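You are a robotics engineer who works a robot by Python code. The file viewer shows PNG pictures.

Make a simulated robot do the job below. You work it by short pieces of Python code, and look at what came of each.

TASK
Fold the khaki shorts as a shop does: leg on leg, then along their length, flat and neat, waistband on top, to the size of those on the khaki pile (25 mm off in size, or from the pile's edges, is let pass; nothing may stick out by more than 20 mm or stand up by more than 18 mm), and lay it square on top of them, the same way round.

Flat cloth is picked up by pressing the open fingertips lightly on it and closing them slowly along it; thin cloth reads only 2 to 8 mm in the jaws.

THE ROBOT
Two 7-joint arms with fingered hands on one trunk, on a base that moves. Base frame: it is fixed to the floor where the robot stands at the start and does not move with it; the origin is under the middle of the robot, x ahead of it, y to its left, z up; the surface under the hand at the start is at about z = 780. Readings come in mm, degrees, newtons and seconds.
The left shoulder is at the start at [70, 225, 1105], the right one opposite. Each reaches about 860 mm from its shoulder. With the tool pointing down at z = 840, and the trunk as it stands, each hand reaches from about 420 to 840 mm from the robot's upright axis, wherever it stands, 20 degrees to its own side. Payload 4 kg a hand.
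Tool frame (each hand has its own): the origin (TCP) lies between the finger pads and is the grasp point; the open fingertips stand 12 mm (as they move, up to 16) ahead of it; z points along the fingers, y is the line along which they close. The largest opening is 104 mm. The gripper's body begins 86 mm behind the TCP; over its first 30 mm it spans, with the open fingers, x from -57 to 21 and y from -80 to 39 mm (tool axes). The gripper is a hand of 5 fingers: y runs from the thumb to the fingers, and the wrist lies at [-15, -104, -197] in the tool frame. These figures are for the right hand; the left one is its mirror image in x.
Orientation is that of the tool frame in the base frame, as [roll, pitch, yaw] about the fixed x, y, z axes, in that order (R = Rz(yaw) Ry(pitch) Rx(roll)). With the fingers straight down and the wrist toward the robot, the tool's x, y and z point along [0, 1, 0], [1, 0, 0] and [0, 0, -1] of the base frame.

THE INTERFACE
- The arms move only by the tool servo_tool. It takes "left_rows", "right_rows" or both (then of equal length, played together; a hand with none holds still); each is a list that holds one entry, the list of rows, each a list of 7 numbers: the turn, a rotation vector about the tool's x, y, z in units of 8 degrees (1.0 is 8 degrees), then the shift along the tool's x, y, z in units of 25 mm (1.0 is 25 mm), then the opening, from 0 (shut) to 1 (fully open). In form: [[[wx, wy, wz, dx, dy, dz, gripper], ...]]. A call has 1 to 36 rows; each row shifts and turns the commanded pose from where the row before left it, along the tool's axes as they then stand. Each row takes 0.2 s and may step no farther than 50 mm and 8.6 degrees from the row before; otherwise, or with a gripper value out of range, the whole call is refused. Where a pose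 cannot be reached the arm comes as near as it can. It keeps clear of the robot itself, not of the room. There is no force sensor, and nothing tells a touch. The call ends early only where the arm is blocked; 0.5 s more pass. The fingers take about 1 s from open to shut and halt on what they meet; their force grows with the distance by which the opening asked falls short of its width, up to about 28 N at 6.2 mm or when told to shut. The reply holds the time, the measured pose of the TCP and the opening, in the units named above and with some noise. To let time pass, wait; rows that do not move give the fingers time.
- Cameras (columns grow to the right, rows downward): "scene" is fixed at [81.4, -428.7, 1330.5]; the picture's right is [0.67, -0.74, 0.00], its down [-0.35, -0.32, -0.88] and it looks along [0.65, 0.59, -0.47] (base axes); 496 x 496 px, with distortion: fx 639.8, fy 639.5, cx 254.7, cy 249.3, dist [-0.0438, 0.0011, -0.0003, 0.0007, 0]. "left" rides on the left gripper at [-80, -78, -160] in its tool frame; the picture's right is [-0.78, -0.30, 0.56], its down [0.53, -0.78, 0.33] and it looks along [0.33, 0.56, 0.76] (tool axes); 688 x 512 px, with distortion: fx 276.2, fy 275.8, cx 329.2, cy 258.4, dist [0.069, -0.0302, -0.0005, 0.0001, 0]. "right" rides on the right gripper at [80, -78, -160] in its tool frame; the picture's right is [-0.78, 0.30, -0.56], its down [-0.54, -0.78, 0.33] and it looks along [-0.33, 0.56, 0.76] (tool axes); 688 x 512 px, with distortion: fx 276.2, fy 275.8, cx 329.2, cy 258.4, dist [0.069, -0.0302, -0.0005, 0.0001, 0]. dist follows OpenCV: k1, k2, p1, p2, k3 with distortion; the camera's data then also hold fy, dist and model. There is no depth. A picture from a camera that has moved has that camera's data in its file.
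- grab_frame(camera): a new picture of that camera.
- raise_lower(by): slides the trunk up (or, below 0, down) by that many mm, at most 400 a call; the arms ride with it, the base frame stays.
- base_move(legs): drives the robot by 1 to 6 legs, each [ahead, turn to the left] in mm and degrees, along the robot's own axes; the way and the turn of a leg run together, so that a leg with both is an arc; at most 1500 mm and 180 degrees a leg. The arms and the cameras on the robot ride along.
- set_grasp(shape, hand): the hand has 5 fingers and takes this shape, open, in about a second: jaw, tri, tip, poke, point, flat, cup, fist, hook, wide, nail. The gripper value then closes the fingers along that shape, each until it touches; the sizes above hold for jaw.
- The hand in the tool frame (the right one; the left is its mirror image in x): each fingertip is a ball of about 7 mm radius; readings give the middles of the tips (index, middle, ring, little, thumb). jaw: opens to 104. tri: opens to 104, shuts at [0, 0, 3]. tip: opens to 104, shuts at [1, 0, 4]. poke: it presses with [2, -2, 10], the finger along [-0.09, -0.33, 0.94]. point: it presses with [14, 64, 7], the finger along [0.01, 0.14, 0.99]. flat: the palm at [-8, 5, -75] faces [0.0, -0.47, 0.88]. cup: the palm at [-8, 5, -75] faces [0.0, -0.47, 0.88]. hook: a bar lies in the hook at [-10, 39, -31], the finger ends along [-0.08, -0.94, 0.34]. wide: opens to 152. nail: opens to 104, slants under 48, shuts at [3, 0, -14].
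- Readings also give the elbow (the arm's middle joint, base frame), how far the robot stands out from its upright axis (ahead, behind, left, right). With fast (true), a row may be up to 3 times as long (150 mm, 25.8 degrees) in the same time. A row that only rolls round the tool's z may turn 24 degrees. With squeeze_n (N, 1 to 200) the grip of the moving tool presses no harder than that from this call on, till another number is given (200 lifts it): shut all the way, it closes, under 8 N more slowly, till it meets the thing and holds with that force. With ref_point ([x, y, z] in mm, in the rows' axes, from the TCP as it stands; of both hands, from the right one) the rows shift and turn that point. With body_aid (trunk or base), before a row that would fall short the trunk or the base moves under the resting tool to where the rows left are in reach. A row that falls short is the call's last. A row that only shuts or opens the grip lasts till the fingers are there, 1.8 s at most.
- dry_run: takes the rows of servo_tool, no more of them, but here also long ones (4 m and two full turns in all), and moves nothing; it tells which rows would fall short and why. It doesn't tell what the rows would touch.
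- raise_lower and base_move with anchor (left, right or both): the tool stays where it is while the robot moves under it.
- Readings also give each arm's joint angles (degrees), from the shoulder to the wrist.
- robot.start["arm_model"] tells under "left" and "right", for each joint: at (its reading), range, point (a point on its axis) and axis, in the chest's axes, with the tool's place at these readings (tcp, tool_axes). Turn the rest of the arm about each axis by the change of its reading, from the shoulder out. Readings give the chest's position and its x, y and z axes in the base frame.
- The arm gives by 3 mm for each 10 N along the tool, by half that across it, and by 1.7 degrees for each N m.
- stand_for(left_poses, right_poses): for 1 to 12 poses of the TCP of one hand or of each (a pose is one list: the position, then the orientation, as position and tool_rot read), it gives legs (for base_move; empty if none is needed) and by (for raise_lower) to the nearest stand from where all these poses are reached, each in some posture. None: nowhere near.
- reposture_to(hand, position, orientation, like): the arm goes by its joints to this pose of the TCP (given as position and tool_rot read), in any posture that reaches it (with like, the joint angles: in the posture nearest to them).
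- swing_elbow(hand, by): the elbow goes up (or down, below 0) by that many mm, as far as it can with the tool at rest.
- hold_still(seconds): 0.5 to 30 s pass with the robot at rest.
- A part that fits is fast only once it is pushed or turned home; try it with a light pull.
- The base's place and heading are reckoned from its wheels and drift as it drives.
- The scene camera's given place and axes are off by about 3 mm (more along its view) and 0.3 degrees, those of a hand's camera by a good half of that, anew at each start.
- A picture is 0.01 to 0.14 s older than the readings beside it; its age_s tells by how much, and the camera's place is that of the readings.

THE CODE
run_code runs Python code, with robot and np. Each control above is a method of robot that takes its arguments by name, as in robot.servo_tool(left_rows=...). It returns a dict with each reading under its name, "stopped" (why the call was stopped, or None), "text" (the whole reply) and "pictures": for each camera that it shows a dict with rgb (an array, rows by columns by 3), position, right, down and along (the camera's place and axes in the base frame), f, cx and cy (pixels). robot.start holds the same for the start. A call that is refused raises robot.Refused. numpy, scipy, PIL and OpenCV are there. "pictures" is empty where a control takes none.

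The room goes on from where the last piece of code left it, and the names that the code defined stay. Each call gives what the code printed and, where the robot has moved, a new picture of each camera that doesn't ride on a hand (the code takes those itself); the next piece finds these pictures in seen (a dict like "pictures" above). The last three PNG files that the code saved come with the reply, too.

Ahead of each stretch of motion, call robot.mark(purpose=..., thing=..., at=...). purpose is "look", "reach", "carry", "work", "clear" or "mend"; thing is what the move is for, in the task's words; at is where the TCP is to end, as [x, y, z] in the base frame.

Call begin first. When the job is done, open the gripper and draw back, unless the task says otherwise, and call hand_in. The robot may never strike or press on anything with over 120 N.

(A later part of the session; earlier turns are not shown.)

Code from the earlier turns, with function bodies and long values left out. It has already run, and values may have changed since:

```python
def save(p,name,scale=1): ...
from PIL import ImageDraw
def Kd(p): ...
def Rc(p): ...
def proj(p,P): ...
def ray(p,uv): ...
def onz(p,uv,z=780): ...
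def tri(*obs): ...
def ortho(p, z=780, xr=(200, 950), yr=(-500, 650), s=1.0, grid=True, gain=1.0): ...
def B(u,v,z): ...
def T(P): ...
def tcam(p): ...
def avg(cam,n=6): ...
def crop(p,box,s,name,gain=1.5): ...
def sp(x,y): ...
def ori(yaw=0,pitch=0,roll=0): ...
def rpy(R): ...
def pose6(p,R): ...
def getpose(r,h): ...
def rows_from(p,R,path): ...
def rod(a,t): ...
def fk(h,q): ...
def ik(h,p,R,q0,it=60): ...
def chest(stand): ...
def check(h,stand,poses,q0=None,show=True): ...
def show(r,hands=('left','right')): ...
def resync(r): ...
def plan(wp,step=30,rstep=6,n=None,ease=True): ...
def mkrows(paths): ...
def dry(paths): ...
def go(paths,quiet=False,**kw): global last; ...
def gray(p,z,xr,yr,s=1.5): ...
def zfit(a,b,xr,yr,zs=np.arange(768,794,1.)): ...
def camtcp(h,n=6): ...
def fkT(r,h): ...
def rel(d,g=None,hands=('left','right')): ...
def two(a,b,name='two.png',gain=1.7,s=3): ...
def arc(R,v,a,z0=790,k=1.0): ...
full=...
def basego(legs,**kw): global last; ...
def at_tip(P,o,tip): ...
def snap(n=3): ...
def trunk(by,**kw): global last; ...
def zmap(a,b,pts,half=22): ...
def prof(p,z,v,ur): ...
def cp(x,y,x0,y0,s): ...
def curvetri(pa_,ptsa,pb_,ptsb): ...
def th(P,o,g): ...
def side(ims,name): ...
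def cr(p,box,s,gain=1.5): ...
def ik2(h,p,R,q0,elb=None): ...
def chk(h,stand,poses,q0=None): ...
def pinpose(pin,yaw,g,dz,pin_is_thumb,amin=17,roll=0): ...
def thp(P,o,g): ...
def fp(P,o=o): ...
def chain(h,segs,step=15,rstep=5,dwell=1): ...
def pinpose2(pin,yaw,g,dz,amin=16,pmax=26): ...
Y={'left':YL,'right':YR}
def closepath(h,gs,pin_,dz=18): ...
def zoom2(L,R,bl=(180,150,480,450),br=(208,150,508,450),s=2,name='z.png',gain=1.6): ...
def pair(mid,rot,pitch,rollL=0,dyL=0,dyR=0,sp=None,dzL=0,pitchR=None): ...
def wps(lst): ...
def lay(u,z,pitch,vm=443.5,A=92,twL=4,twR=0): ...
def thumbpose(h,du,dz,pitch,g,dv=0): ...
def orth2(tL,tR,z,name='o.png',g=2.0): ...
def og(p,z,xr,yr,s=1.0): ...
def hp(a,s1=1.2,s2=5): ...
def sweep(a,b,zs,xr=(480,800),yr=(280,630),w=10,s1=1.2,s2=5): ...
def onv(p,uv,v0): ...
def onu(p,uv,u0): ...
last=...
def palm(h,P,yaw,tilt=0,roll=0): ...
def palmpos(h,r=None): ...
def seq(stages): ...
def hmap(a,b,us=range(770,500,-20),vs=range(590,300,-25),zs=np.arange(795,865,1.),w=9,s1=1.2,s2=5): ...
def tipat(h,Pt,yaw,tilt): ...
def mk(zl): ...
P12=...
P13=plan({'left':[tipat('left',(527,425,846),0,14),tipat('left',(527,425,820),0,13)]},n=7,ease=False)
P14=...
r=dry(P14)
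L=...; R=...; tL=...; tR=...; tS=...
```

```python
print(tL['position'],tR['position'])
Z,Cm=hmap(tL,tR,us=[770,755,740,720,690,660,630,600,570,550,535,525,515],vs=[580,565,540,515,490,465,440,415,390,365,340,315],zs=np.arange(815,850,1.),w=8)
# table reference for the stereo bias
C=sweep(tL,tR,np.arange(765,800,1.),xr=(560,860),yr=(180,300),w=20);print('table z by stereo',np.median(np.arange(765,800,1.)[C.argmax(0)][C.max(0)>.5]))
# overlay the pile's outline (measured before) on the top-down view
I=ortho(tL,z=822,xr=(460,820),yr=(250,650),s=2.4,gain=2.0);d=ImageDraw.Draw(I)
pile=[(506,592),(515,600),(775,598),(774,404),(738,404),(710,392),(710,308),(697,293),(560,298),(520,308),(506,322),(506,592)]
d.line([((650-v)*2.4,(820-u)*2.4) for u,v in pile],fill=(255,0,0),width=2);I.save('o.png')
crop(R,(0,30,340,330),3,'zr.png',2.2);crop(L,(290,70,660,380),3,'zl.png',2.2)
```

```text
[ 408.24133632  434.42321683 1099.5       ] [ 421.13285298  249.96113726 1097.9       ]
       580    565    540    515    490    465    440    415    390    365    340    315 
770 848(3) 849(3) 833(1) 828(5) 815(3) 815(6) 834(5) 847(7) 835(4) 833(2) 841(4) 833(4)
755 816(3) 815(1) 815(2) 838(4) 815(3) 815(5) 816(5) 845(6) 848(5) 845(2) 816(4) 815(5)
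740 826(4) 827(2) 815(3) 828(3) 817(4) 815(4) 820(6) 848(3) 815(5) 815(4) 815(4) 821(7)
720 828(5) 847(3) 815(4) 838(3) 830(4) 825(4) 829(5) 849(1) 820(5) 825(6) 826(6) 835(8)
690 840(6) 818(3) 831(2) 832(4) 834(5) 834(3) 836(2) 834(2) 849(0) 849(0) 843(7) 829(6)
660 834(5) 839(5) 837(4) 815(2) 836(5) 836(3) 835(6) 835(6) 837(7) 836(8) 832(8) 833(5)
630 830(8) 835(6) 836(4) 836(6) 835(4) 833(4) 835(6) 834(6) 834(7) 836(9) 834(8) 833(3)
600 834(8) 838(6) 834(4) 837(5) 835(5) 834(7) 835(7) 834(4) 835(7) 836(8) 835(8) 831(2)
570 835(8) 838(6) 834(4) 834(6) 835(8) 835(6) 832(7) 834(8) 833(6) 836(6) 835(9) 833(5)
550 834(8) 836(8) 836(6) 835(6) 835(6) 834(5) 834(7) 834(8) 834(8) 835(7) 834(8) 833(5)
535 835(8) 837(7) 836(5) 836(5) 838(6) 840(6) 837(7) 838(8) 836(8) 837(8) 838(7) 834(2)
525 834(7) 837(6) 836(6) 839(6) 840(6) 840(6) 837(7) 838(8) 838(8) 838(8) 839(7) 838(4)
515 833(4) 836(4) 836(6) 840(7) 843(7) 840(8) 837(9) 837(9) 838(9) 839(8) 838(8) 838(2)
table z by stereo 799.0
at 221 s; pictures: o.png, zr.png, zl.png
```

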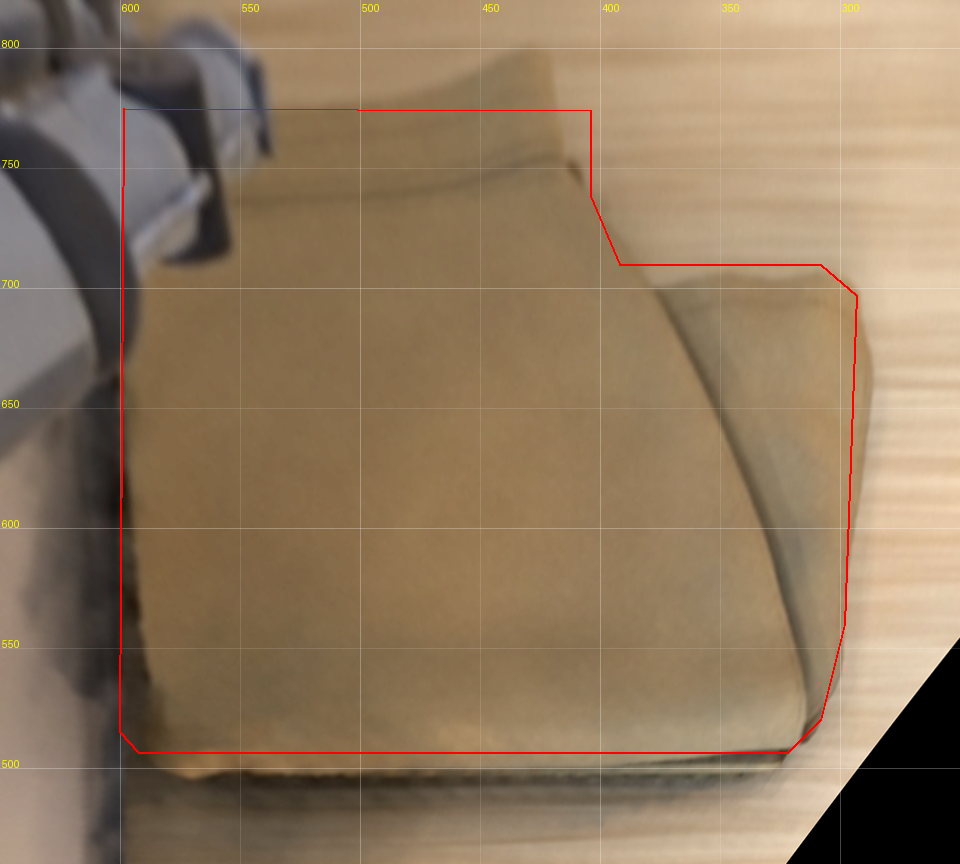

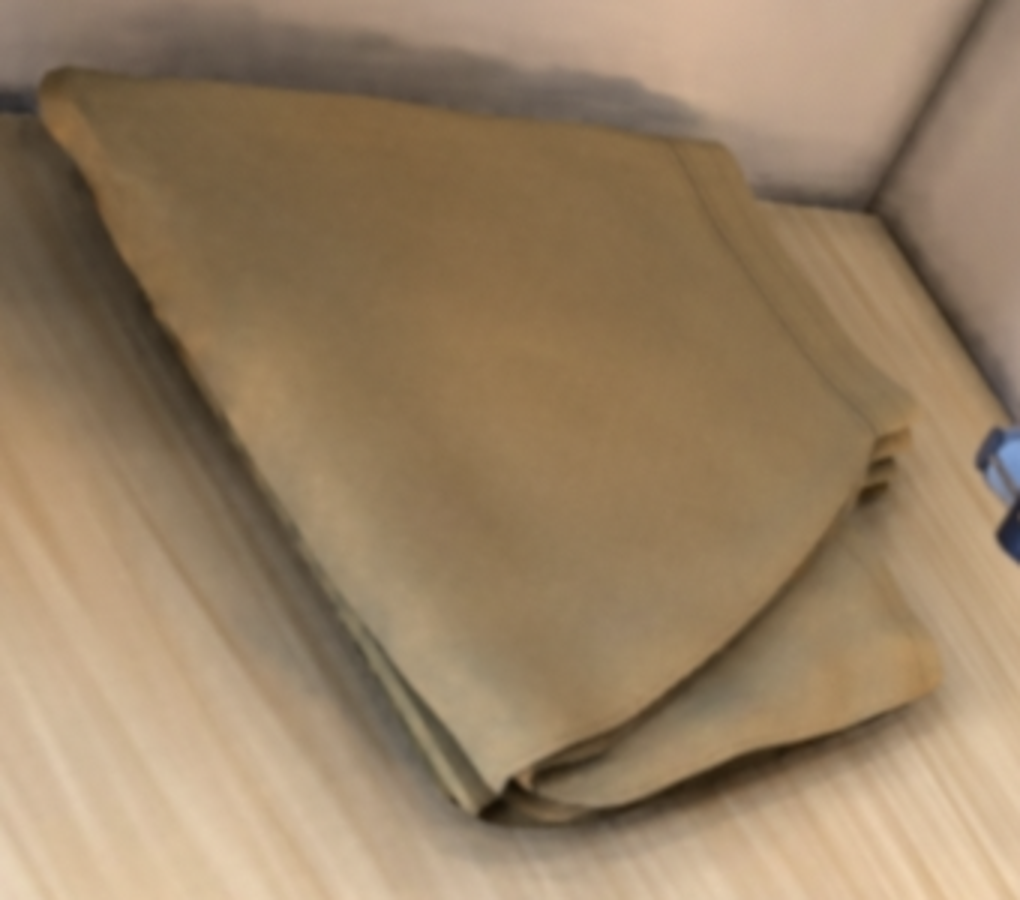

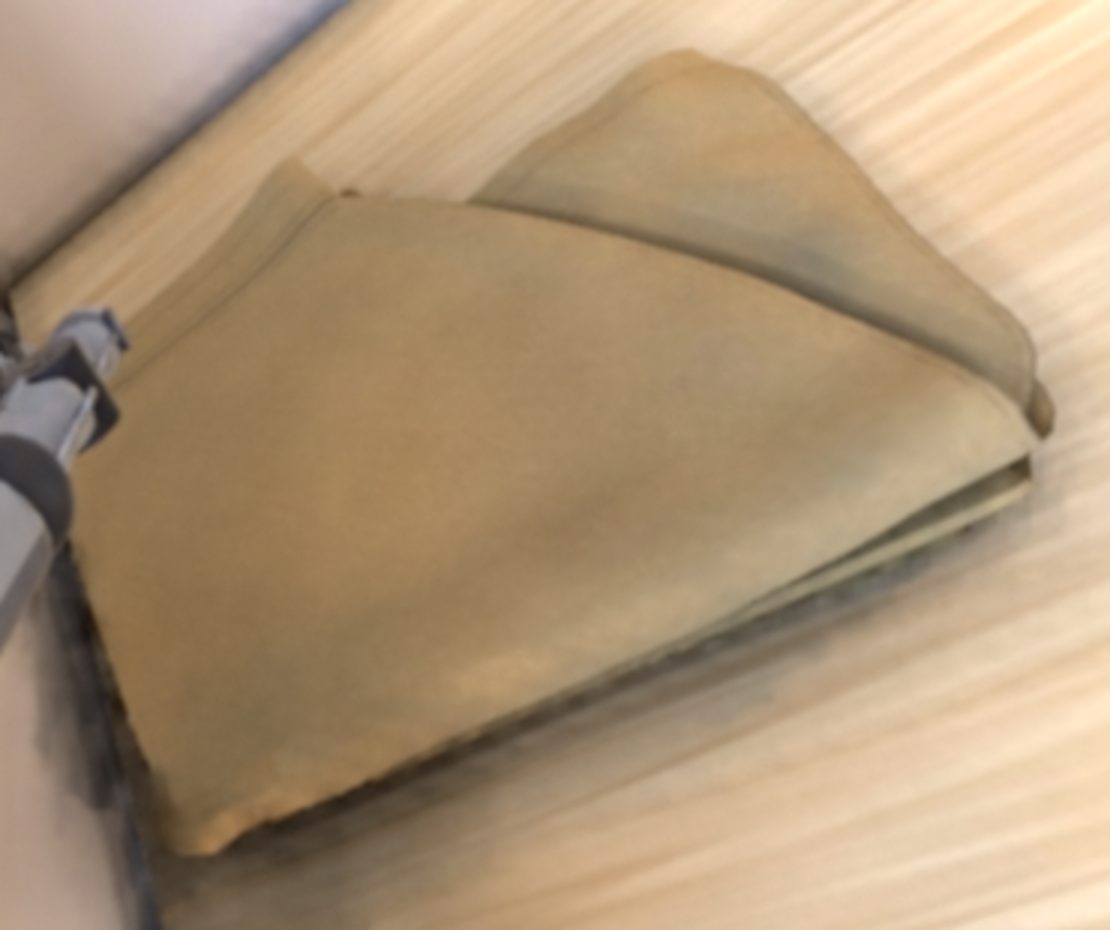

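```python
crop(R,(270,140,320,215),12,'zr.png',2.2);crop(L,(365,110,425,150),12,'zl.png',2.2)
cL,cR,cS=(290+297/3,70+158/3),(905/3,30+398/3),(600/6,170+200/6)
sL,sR,sS=(290+336/3,70+195/3),(876/3,30+437/3),(535/6,170+268/6)
print('corner LR',tri((tL,cL),(tR,cR)),'LS',tri((tL,cL),(tS,cS)),'all',tri((tL,cL),(tR,cR),(tS,cS)))
print('stitch LR',tri((tL,sL),(tR,sR)),'LS',tri((tL,sL),(tS,sS)),'all',tri((tL,sL),(tR,sR),(tS,sS)))
print('wall corner',tri((tL,(292,168)),(tR,(292,100))),onz(tL,(292,168),779).round(),onz(tR,(292,100),779).round(),onz(tS,(540/6,170+72/6),779).round())
print('pile near corner',tri((tL,(290+1030/3,70+480/3)),(tR,(480/3,30+812/3))),onz(tL,(290+1030/3,70+480/3),801).round(),onz(tR,(480/3,30+812/3),801).round(),onz(tS,(122/6,170+772/6),801).round())
for z in (825,830,835,840): print(z,onz(tL,cL,z).round(),onz(tR,cR,z).round(),onz(tS,cS,z).round())
```

```text
corner LR (array([746.1, 422. , 854.8]), [1.0, 1.0]) LS (array([777.7, 420.9, 833.2]), [0.0, 0.0]) all (array([774.4, 425.8, 834.5]), [4.9, 10.2, 6.0])
stitch LR (array([735.7, 416. , 834.1]), [1.0, 1.0]) LS (array([744.7, 415.6, 825.7]), [1.9, 1.9]) all (array([744. , 417.2, 826.1]), [2.6, 3.1, 2.4])
wall corner (array([927.4, 624.6, 786.7]), [0.2, 0.2]) [[941. 629. 779.]] [[939. 634. 779.]] [[932. 620. 779.]]
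pile near corner (array([505.1, 320.2, 810.7]), [0.2, 0.2]) [[509. 316. 801.]] [[508. 322. 801.]] [[504. 319. 801.]]
825 [[789. 420. 825.]] [[784. 442. 825.]] [[790. 435. 825.]]
830 [[782. 421. 830.]] [[777. 439. 830.]] [[783. 426. 830.]]
835 [[775. 421. 835.]] [[771. 435. 835.]] [[775. 418. 835.]]
840 [[768. 421. 840.]] [[764. 432. 840.]] [[767. 409. 840.]]
at 221 s; pictures: zr.png, zl.png
```

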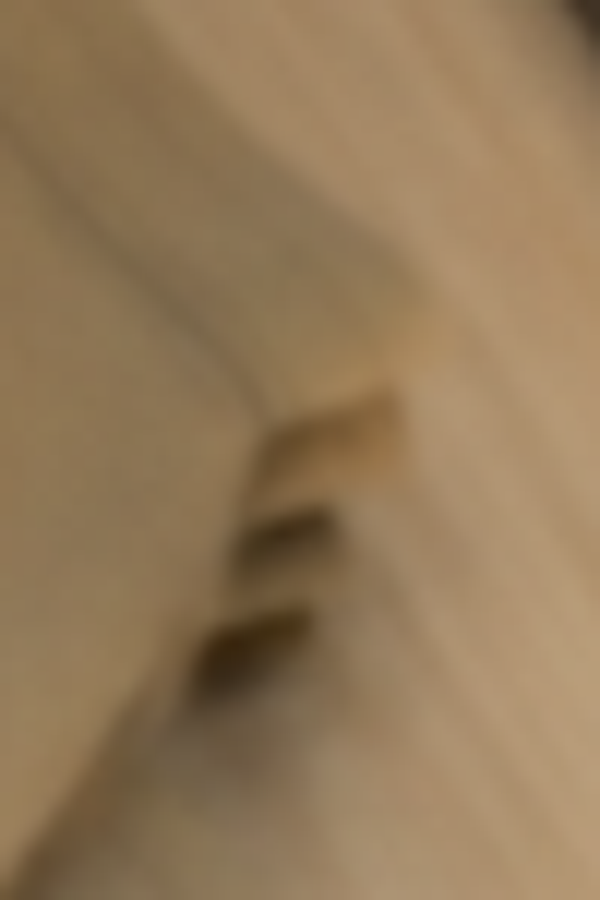

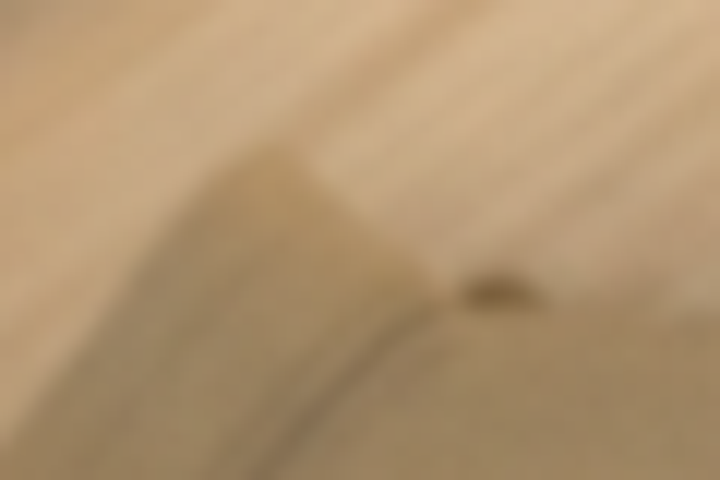

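Request:
hand_in()

```text
Handed in.
```

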